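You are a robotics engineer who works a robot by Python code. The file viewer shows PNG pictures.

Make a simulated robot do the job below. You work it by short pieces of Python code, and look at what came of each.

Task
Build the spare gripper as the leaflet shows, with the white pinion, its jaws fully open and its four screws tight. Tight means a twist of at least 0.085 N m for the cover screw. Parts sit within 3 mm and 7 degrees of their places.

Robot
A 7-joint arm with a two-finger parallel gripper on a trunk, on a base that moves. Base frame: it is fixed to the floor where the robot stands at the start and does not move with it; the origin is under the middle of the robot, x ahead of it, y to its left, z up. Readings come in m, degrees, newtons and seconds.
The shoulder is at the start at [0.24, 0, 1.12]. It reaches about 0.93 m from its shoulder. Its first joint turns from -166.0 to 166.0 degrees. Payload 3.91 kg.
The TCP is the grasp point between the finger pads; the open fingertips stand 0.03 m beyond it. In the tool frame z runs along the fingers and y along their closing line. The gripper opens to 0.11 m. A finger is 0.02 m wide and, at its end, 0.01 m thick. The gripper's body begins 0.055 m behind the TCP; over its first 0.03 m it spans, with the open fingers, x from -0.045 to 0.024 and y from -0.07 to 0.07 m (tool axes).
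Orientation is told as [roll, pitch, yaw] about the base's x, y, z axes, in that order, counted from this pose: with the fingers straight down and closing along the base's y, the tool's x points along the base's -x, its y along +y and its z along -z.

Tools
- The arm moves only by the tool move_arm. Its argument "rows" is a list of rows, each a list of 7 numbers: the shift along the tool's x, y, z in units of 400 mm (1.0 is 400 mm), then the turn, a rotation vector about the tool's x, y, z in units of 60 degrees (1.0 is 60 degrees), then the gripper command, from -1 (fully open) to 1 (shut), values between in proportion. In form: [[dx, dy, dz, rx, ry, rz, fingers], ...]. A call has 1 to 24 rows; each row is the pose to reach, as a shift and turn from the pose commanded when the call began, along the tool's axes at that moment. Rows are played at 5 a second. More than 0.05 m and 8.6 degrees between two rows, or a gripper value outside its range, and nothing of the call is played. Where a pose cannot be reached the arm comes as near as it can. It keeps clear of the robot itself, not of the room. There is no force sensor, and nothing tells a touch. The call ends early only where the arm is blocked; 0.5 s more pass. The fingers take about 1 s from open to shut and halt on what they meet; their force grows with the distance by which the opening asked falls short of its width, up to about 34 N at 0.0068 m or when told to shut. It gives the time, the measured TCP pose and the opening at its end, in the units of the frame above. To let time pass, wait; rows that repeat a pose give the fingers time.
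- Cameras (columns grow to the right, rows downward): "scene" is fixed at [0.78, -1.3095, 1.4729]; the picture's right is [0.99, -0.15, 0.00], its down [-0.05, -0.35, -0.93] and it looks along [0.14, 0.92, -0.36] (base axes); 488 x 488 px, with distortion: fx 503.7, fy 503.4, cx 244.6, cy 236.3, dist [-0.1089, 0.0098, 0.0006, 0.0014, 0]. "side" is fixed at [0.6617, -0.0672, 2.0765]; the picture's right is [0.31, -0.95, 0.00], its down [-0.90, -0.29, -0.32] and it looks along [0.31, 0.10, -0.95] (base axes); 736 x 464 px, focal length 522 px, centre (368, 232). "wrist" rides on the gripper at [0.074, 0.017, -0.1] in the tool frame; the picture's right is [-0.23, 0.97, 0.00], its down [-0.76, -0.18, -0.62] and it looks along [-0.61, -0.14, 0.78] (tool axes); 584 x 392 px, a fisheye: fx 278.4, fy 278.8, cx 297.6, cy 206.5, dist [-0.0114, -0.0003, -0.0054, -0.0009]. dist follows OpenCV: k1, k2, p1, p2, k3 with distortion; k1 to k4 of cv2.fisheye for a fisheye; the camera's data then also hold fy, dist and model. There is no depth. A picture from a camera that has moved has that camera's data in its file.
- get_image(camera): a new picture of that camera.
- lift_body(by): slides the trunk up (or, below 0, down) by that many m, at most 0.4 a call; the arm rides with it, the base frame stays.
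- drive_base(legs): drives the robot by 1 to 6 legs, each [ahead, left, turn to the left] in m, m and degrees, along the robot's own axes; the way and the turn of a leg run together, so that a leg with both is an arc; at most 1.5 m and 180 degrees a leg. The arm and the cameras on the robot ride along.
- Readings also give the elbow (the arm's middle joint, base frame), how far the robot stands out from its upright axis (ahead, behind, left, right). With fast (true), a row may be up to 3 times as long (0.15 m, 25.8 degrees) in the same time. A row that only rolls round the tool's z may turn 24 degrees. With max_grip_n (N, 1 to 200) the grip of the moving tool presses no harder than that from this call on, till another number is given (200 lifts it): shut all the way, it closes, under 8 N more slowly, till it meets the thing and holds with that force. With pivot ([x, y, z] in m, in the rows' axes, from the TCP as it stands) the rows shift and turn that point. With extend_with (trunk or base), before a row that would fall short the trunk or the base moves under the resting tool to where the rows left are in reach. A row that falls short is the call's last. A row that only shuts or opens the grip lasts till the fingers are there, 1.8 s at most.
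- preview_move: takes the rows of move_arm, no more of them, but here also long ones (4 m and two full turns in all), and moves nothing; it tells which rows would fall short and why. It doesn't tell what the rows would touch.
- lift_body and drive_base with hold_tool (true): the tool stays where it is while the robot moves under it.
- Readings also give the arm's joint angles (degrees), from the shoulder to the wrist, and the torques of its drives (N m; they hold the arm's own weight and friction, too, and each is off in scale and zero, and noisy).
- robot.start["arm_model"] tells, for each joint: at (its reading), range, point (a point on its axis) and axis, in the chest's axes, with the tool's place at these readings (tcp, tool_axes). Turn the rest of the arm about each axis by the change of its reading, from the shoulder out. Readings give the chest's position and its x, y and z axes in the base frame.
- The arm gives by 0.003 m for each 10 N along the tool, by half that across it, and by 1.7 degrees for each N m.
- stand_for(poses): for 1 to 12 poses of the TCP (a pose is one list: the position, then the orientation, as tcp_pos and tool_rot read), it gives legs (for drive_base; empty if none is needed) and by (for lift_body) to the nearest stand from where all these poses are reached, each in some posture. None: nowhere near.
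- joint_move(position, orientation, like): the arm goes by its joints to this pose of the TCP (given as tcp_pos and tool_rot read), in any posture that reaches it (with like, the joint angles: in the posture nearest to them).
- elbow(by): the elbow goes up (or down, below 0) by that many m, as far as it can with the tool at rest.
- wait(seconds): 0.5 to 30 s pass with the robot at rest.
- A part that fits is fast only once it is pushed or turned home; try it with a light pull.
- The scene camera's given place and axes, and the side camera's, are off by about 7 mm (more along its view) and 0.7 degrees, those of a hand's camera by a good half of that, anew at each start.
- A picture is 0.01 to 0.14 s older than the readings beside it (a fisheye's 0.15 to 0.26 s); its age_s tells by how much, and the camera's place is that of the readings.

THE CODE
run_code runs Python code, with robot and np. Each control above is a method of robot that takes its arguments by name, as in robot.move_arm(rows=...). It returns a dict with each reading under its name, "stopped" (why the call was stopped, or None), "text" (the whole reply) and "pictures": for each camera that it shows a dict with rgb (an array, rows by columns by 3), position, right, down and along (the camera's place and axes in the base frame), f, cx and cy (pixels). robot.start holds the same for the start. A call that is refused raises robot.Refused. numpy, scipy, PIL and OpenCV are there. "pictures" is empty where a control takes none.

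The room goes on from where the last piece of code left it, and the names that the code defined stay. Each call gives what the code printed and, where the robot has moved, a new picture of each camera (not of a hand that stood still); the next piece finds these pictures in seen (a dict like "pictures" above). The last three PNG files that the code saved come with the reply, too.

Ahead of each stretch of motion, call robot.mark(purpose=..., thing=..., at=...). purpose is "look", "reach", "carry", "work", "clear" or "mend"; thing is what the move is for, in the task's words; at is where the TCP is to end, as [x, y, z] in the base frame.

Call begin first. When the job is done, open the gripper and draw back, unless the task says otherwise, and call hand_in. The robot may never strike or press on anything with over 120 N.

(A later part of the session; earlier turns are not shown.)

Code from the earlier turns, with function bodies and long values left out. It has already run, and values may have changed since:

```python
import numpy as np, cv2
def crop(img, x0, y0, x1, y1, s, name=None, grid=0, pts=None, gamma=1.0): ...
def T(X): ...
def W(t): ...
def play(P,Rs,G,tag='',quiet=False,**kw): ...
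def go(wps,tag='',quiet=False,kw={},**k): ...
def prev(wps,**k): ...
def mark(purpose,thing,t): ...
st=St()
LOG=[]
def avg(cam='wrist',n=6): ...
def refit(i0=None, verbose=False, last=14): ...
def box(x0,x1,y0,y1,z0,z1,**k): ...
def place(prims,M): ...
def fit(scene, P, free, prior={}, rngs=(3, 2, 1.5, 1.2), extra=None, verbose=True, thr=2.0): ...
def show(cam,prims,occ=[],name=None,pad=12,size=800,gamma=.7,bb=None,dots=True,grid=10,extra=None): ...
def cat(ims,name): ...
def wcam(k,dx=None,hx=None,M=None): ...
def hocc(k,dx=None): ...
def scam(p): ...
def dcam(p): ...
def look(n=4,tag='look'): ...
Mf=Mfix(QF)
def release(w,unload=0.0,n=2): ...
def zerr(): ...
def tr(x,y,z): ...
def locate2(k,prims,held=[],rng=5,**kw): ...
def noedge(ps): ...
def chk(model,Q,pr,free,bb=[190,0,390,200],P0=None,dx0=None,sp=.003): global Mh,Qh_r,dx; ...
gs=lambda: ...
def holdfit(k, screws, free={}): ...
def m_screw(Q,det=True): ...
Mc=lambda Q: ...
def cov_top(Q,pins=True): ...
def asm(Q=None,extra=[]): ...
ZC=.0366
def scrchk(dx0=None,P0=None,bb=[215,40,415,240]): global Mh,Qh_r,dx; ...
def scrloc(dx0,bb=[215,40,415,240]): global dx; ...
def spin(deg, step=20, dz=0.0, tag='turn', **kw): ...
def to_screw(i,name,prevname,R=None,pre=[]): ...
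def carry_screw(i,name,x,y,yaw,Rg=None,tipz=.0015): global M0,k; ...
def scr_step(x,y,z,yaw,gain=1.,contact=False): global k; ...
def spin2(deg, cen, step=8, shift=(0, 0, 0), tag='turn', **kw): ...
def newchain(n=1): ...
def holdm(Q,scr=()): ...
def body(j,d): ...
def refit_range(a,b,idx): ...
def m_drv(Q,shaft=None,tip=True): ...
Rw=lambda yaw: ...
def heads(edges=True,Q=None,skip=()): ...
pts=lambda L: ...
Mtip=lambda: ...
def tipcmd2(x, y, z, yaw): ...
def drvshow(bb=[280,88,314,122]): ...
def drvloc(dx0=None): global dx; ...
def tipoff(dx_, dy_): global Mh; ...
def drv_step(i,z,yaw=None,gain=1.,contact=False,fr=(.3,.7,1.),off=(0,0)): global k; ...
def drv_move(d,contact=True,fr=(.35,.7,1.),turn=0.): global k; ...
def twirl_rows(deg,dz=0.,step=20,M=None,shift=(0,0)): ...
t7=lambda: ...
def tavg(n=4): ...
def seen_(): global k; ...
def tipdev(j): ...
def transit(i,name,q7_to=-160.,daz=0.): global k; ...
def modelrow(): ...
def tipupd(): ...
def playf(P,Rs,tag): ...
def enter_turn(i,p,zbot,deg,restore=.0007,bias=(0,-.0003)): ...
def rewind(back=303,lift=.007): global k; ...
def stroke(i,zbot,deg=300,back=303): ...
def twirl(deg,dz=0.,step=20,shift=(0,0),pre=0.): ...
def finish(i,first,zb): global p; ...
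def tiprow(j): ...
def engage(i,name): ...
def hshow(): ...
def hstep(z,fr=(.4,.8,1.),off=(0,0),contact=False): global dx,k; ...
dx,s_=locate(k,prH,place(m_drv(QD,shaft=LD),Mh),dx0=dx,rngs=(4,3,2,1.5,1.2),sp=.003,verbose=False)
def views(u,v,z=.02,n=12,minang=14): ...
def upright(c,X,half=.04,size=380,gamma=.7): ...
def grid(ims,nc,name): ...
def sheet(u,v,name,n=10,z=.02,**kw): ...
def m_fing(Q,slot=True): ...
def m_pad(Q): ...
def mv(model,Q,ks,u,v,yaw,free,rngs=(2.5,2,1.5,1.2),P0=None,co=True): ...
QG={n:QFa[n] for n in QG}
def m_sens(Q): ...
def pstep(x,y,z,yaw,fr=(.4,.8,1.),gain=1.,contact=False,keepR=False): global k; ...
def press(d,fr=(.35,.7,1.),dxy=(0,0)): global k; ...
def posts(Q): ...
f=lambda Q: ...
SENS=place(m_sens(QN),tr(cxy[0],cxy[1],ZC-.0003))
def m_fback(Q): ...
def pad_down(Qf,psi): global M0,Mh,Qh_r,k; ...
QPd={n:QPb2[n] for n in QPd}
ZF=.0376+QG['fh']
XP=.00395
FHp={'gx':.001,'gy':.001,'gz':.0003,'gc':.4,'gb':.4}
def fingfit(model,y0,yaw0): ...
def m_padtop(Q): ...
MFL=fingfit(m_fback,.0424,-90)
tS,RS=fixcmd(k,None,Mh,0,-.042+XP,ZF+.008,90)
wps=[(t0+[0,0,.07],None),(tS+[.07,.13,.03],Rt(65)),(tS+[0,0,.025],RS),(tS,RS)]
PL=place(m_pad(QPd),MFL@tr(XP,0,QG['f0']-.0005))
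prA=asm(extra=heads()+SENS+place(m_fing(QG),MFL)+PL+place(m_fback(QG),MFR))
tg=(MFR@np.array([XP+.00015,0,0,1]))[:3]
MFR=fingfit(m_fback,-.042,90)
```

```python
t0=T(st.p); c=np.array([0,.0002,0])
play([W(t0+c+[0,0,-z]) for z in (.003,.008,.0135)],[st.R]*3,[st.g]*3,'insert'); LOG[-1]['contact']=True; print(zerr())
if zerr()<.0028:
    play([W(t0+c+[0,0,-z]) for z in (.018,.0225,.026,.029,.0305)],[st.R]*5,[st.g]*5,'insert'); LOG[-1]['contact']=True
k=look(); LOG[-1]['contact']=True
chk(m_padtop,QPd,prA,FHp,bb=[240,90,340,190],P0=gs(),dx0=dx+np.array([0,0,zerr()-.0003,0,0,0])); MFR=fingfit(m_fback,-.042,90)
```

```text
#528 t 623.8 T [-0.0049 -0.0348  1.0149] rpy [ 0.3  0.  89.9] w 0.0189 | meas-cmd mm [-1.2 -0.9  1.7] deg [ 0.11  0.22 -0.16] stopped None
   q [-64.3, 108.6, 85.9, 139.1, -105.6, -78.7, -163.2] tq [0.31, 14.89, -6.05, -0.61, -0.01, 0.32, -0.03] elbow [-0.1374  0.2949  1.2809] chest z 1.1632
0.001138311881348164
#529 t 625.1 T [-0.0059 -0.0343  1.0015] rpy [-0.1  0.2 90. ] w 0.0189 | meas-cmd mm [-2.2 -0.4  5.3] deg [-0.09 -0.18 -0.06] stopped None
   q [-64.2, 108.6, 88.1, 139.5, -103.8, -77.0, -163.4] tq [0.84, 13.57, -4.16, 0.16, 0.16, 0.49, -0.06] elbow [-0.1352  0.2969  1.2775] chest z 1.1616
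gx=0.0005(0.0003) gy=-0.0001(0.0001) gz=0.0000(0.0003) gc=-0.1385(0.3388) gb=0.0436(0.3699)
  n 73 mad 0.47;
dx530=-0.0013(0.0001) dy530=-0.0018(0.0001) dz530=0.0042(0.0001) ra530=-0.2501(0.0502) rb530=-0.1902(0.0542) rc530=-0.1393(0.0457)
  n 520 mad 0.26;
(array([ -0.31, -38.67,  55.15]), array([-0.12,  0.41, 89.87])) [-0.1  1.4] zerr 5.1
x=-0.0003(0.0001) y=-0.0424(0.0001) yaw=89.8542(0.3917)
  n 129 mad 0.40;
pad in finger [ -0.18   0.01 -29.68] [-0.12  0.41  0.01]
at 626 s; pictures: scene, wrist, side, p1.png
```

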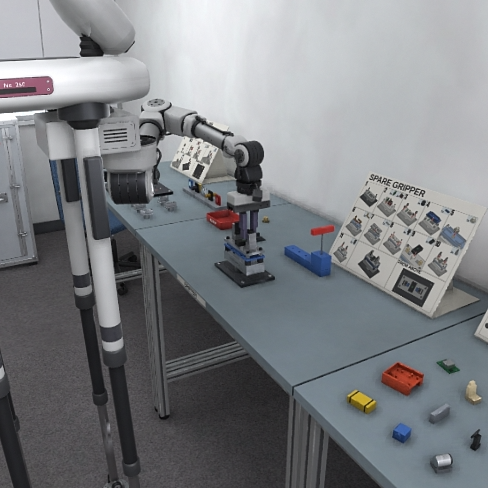

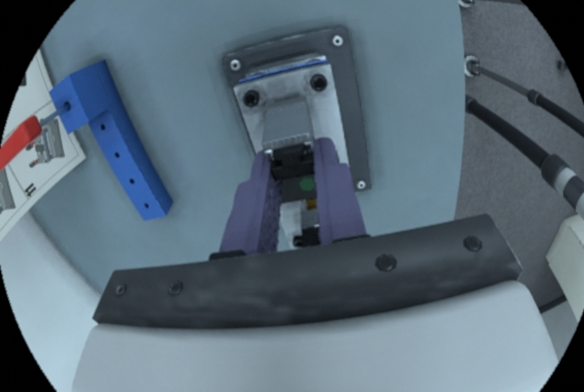

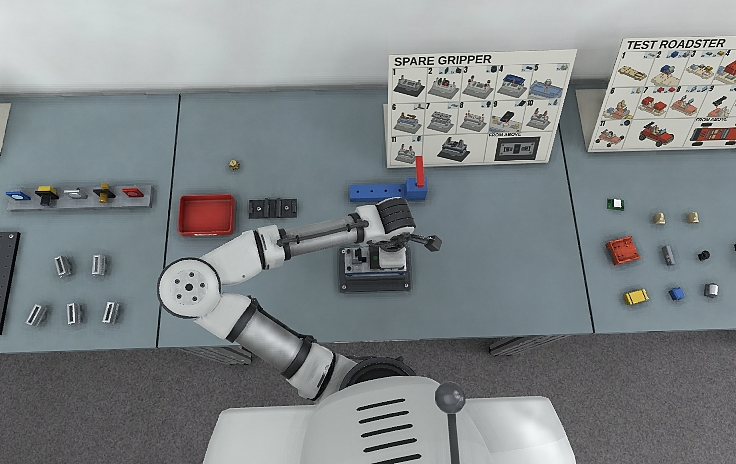

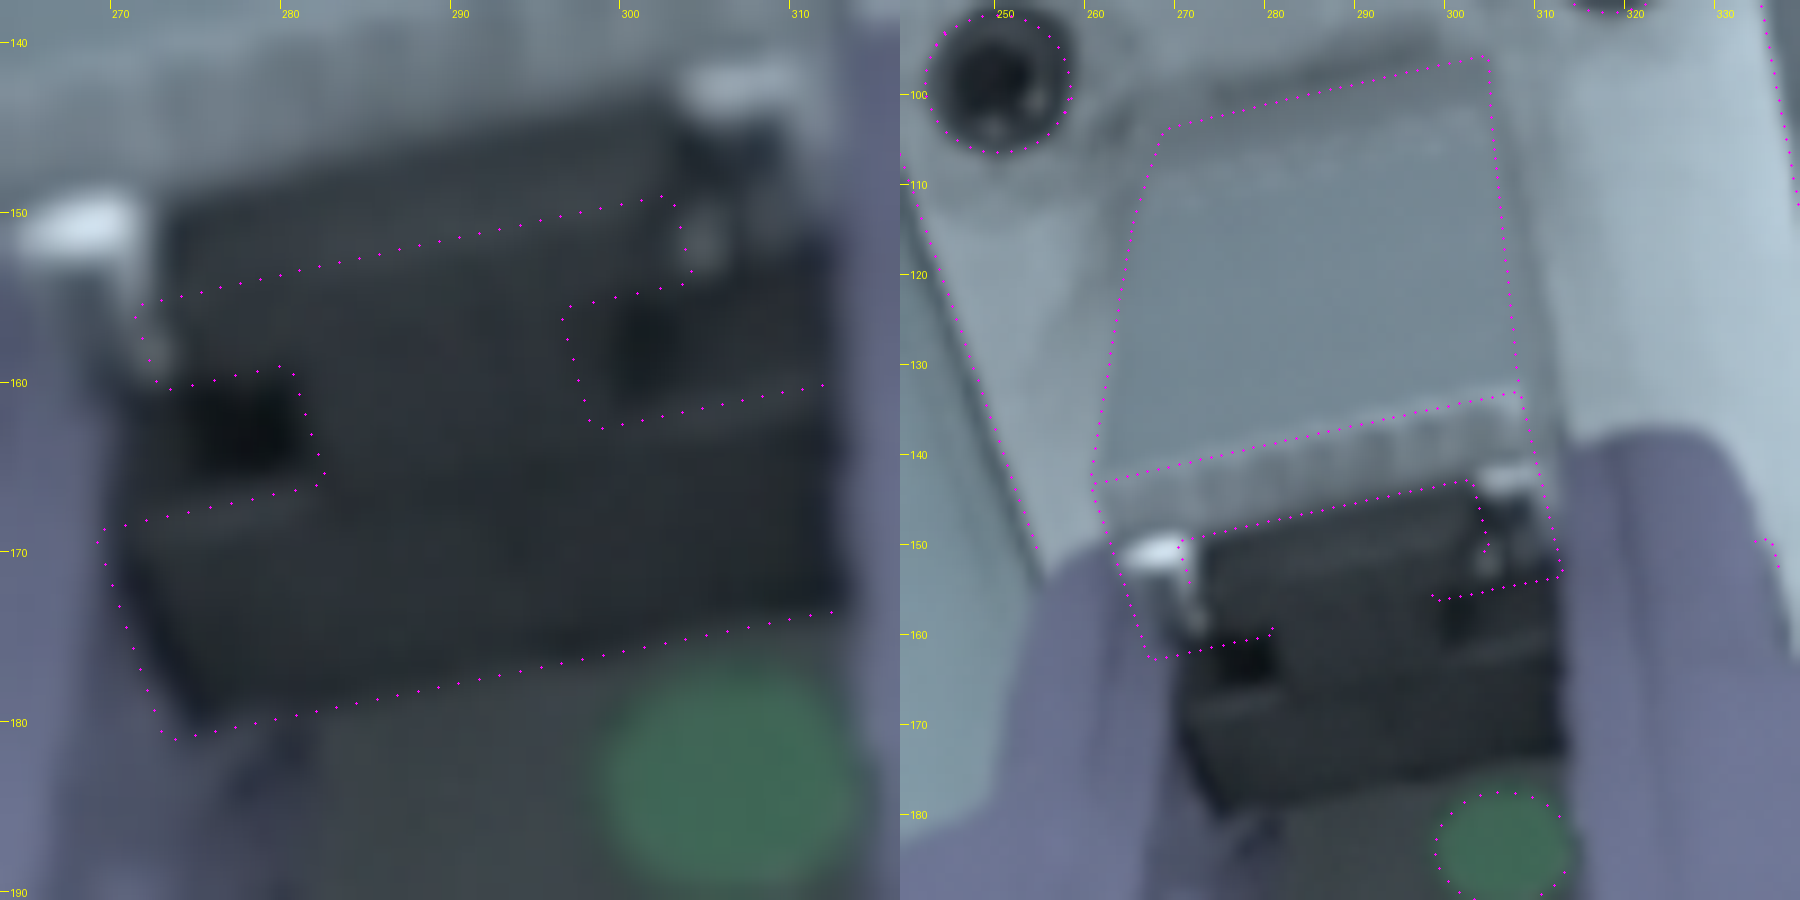

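```python
t0=T(st.p); wps=[(t0+[0,0,.06],None),((0.01,.11,1.15),None,.11)]
prev(wps,blend=.02)
mark('clear','spare gripper',wps[-1][0]); release(.034,.0045,2); go(wps,'back',blend=.02); k=look(); refit()
PR=place(m_pad(QPd),MFR@tr(XP,0,QG['f0']-.0005))
prA=asm(extra=heads()+SENS+place(m_fing(QG),MFL)+PL+place(m_fing(QG),MFR)+PR)
dx,s_=locate2(k,prA,[],sp=.003)
cat([show(*s_,size=900,pad=8),show(*s_,size=900,pad=8,dots=False)],'p1.png')
```

```text
8 rows; every row is in reach
#532 t 628.5 T [0.0099 0.1118 1.1508] rpy [ 0.   0.3 90.1] w 0.1099 | meas-cmd mm [-0.1  1.8  0.8] deg [-0.19 -0.08  0.04] stopped None
   q [-86.8, 108.2, 65.7, 125.6, -119.2, -97.6, -134.2] tq [0.85, 17.25, -6.3, -1.78, 0.07, 0.23, -0.11] elbow [-0.2665  0.3363  1.2894] chest z 1.1637
coarse [0.5 1. ]
dx533=-0.0003(0.0005) dy533=-0.0005(0.0003) dz533=-0.0007(0.0007) ra533=-0.2457(0.0935) rb533=-0.1441(0.1043) rc533=-0.2230(0.1380)
  n 250 mad 0.19;
at 629 s; pictures: scene, wrist, side, p1.png
```

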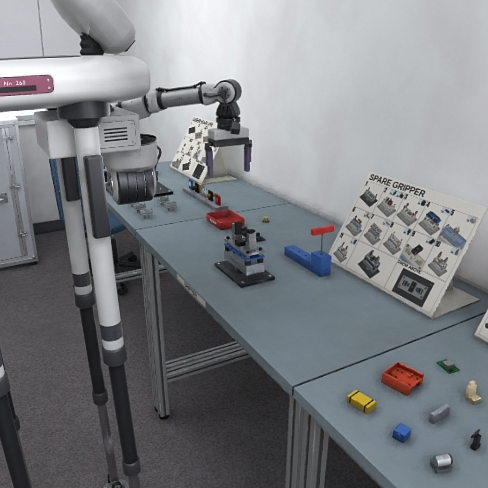

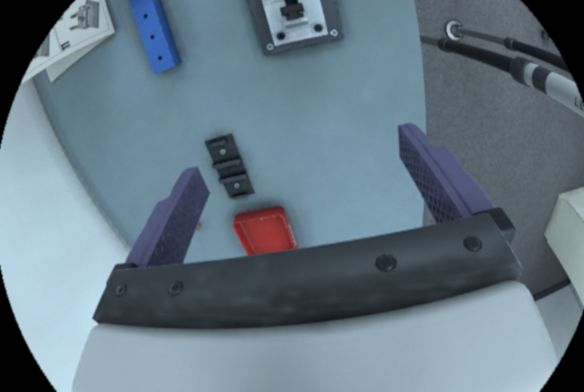

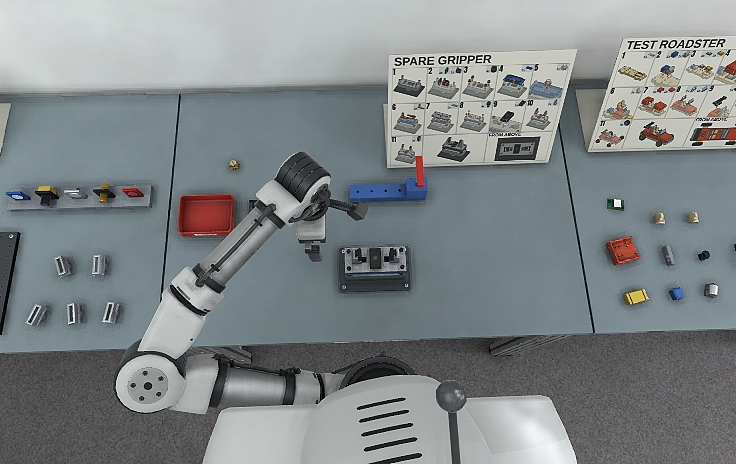

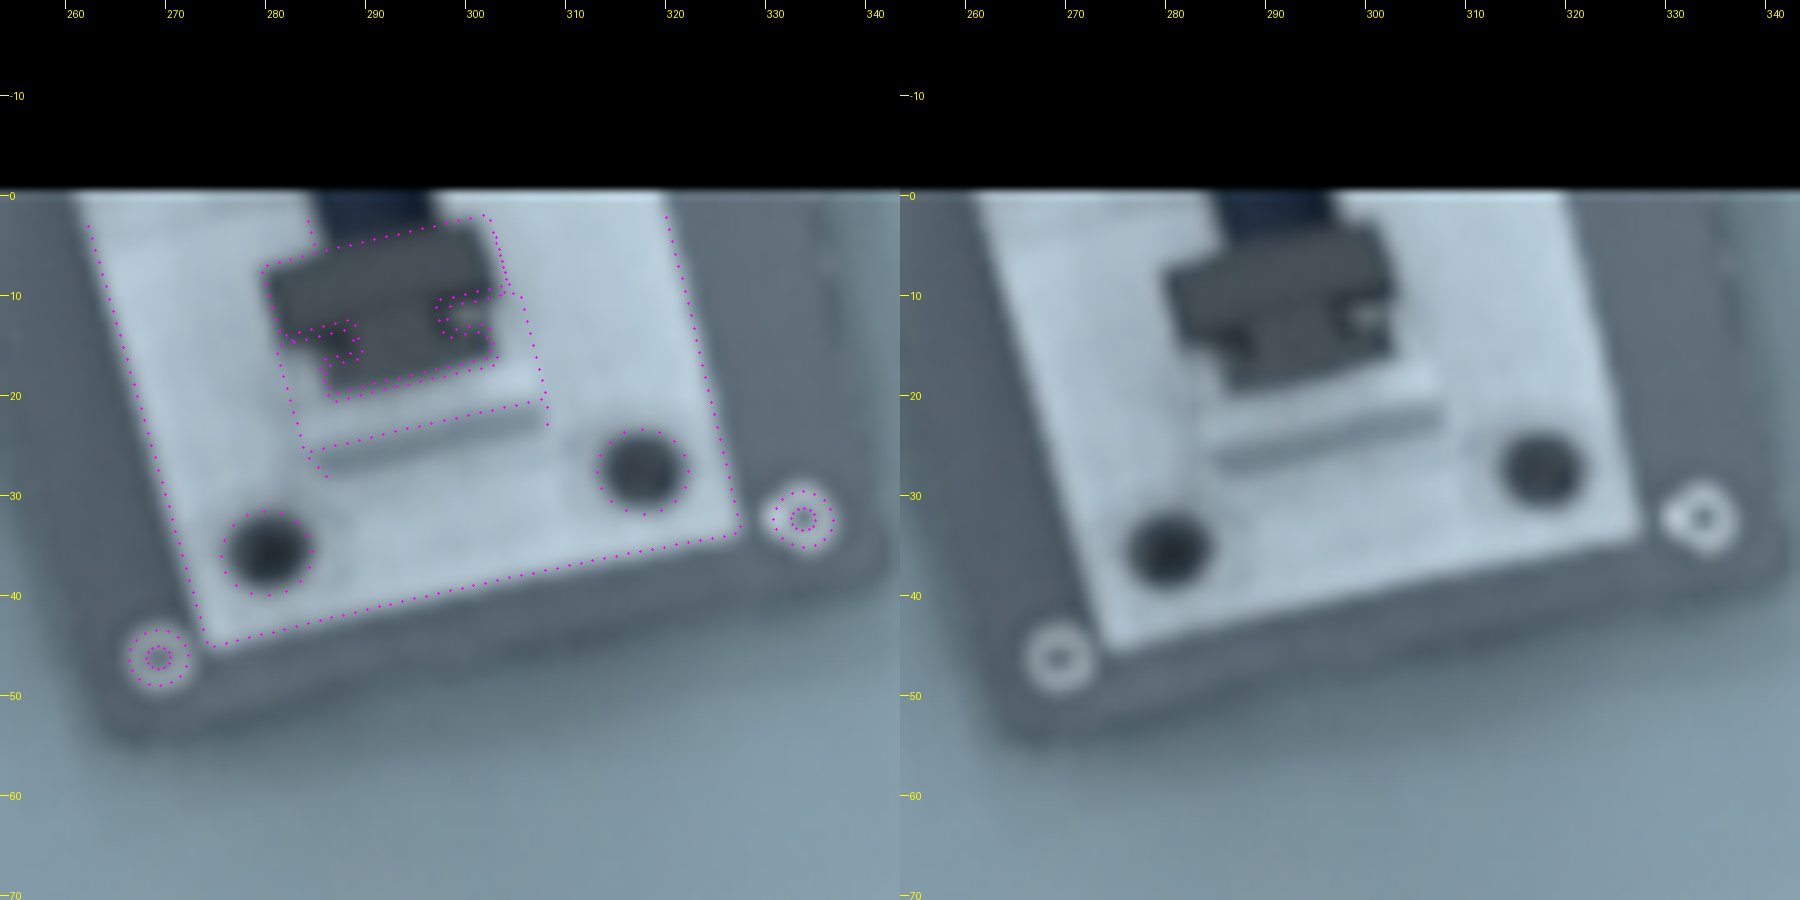

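```python
cs=dcam(avg('side')); cc=scam(avg('scene'))
cat([show(cs,prA,[],size=560,bb=[335,228,415,298]),show(cs,prA,[],size=560,bb=[335,228,415,298],dots=False),crop(cs['rgb'],488,130,545,168,11)],'p1.png')
s0=robot.start['pictures']
cat([show(cc,prA,[],size=600,bb=[212,215,277,290]),show(cc,prA,[],size=600,bb=[212,215,277,290],dots=False),crop(s0['scene']['rgb'],280,215,345,290,6.5),crop(cc['rgb'],280,215,345,290,6.5)],'p2.png')
a=crop(s0['side']['rgb'],0,30,736,360,1.9); b=crop(cs['rgb'],0,30,736,360,1.9); grid([a,b],1,'p3.png')
# screw head heights from the recent close views
ksh=[460,462,466,491,493,496,503,505,523,525,446,448]
f=lambda Q:[(wcam(j,LOG[j]['dx']),place(heads(Q=Q),Mf),hocc(j,LOG[j]['dx'])+place(noedge([box(-.029,.029,-.069,.069,0,ZC)]),Mf)) for j in ksh]
Qz=fit(f,{'sz%d'%i:.0422 for i in range(4)},{'sz%d'%i:.002 for i in range(4)},rngs=(2,1.5,1.2))
```

```text
sz0=0.0418(0.0001) sz1=0.0418(0.0001) sz2=0.0417(0.0001) sz3=0.0418(0.0001)
  n 53 mad 0.66;  n 61 mad 0.61;  n 69 mad 0.71;  n 38 mad 0.53;  n 31 mad 0.64;  n 44 mad 0.66;  n 43 mad 0.30;  n 41 mad 0.21;  n 42 mad 0.33;  n 43 mad 0.30;  n 65 mad 0.15;  n 66 mad 0.24;
at 629 s; pictures: p1.png, p2.png, p3.png
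```

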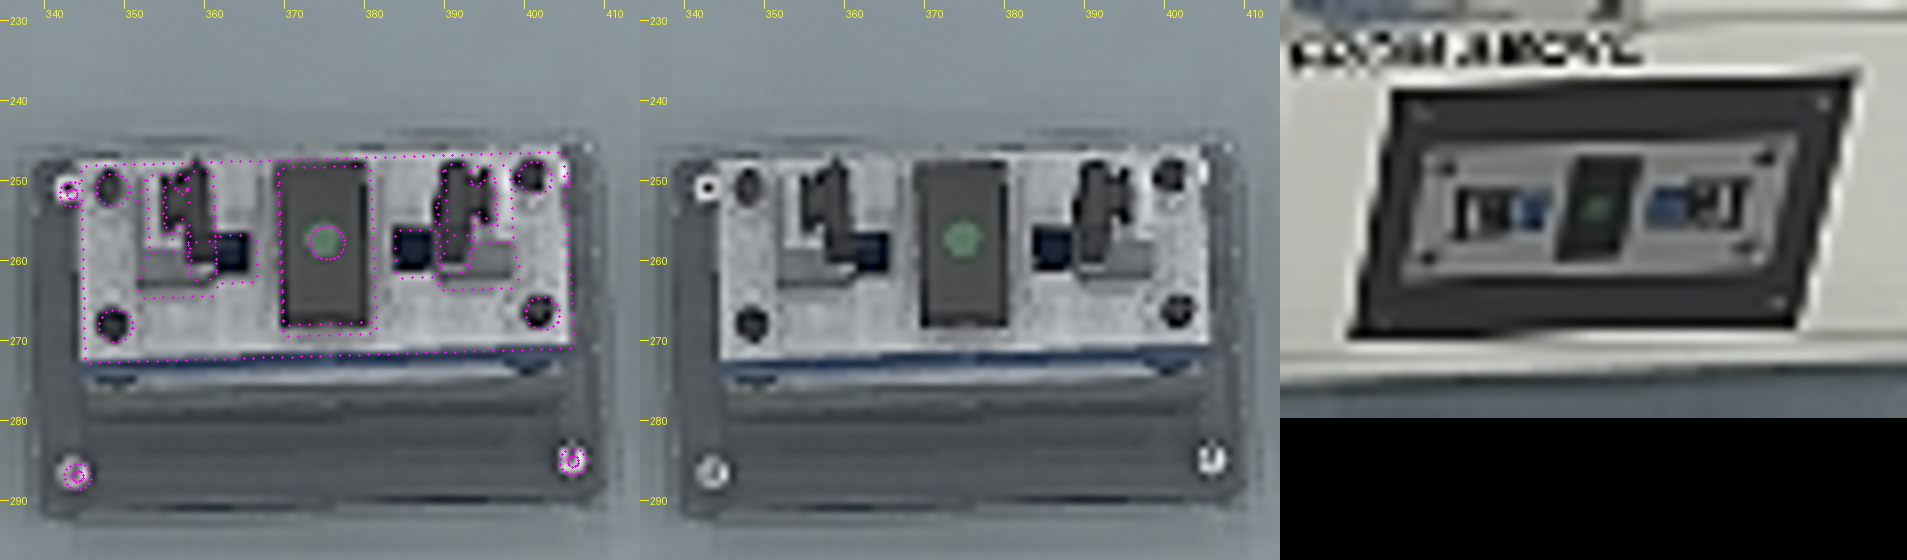

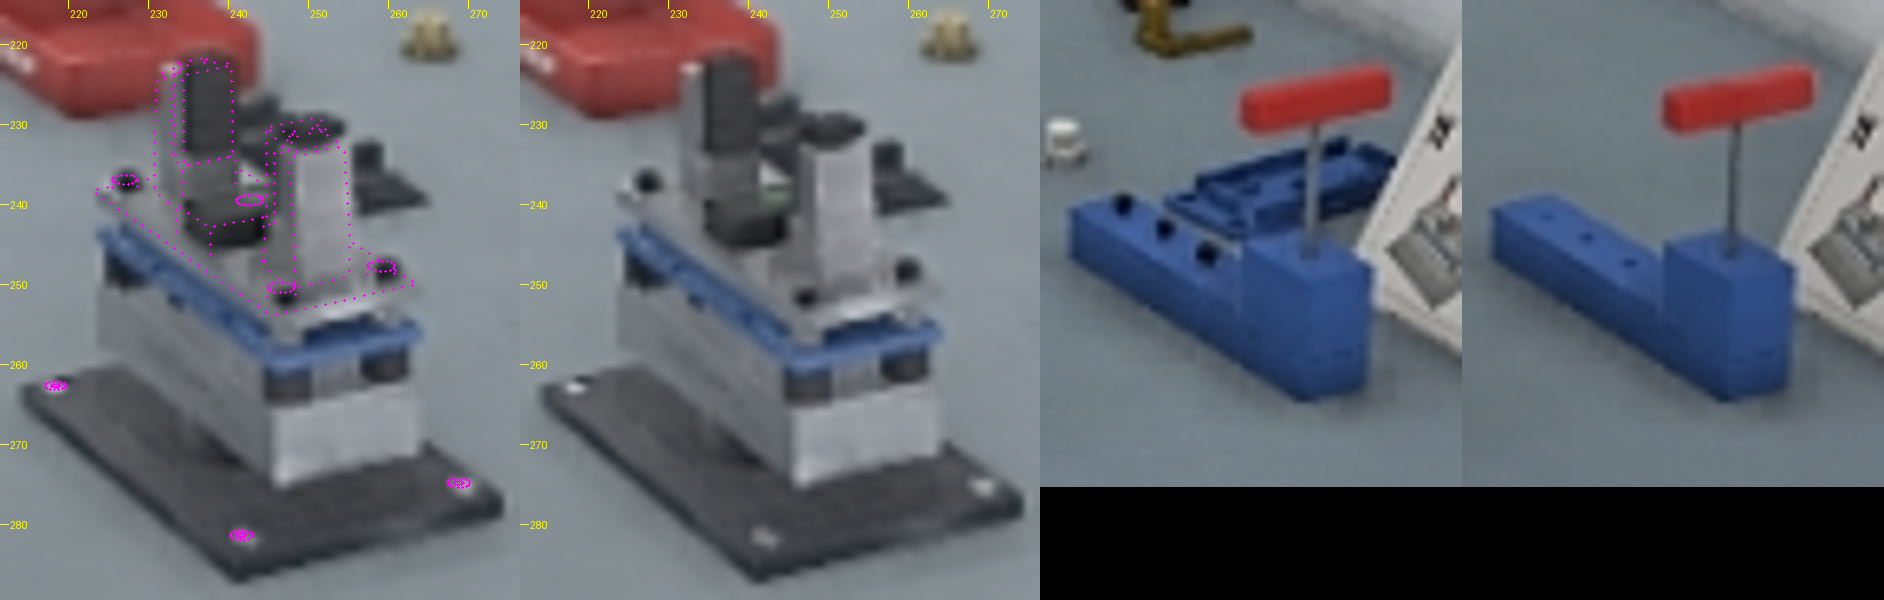

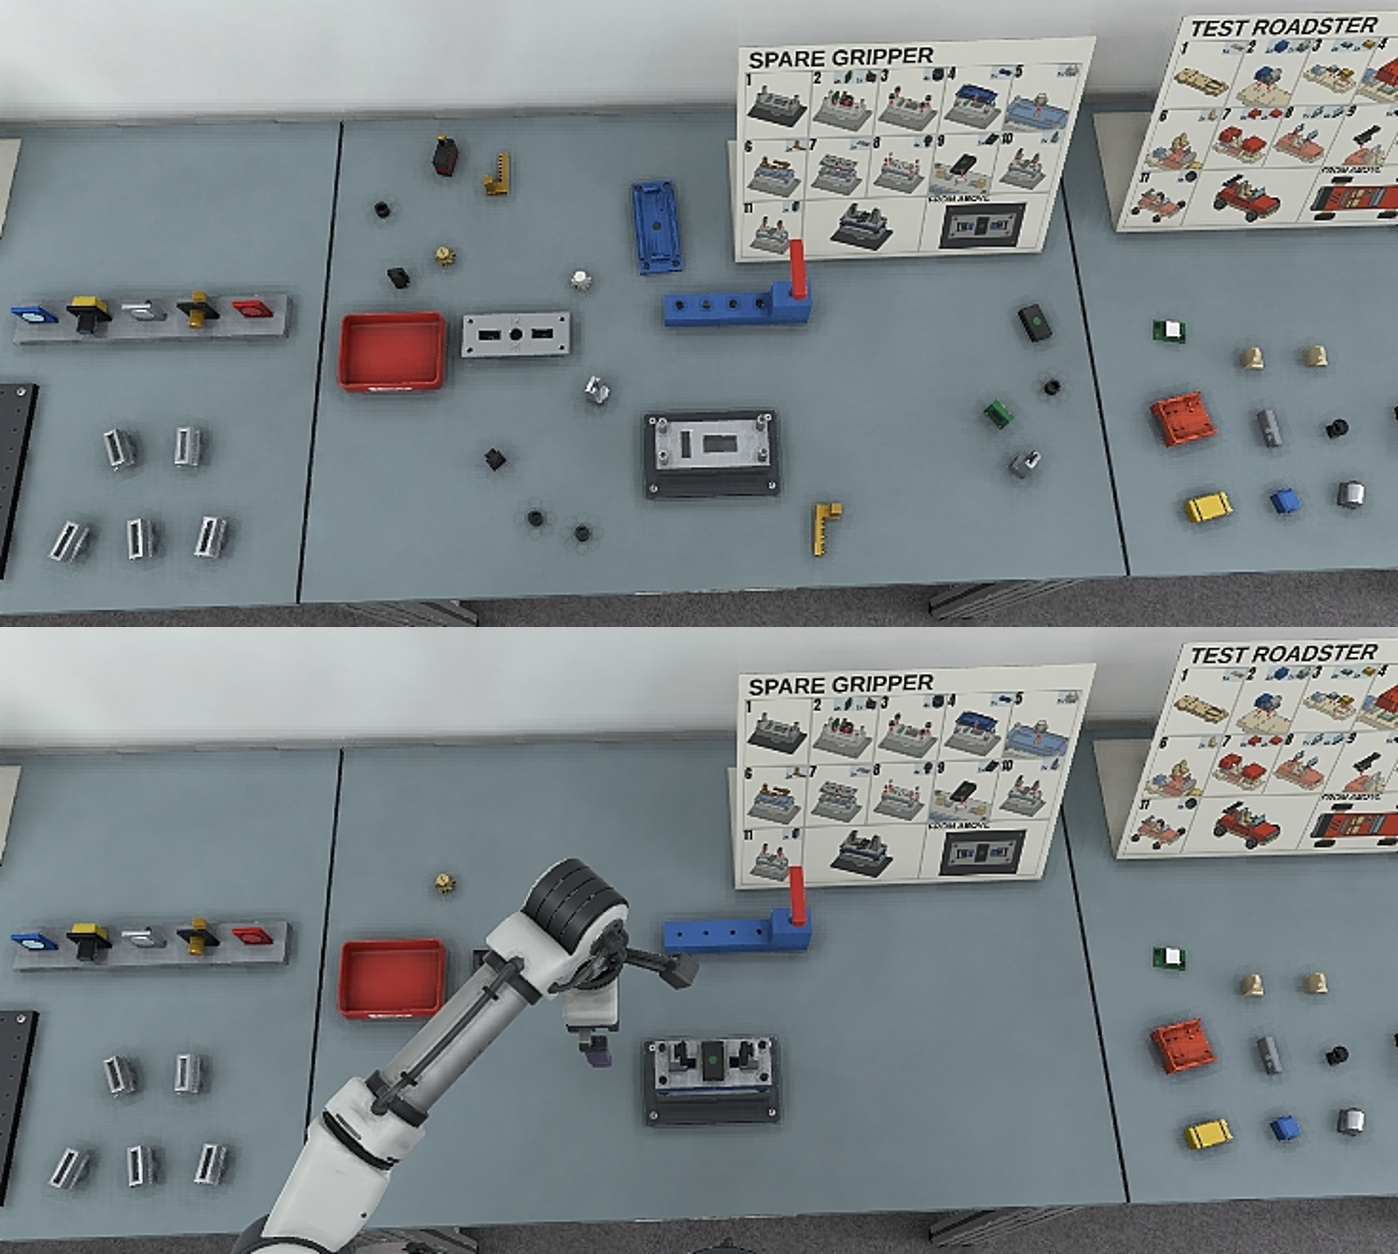

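Request:
hand_in()

```text
Handed in.
```

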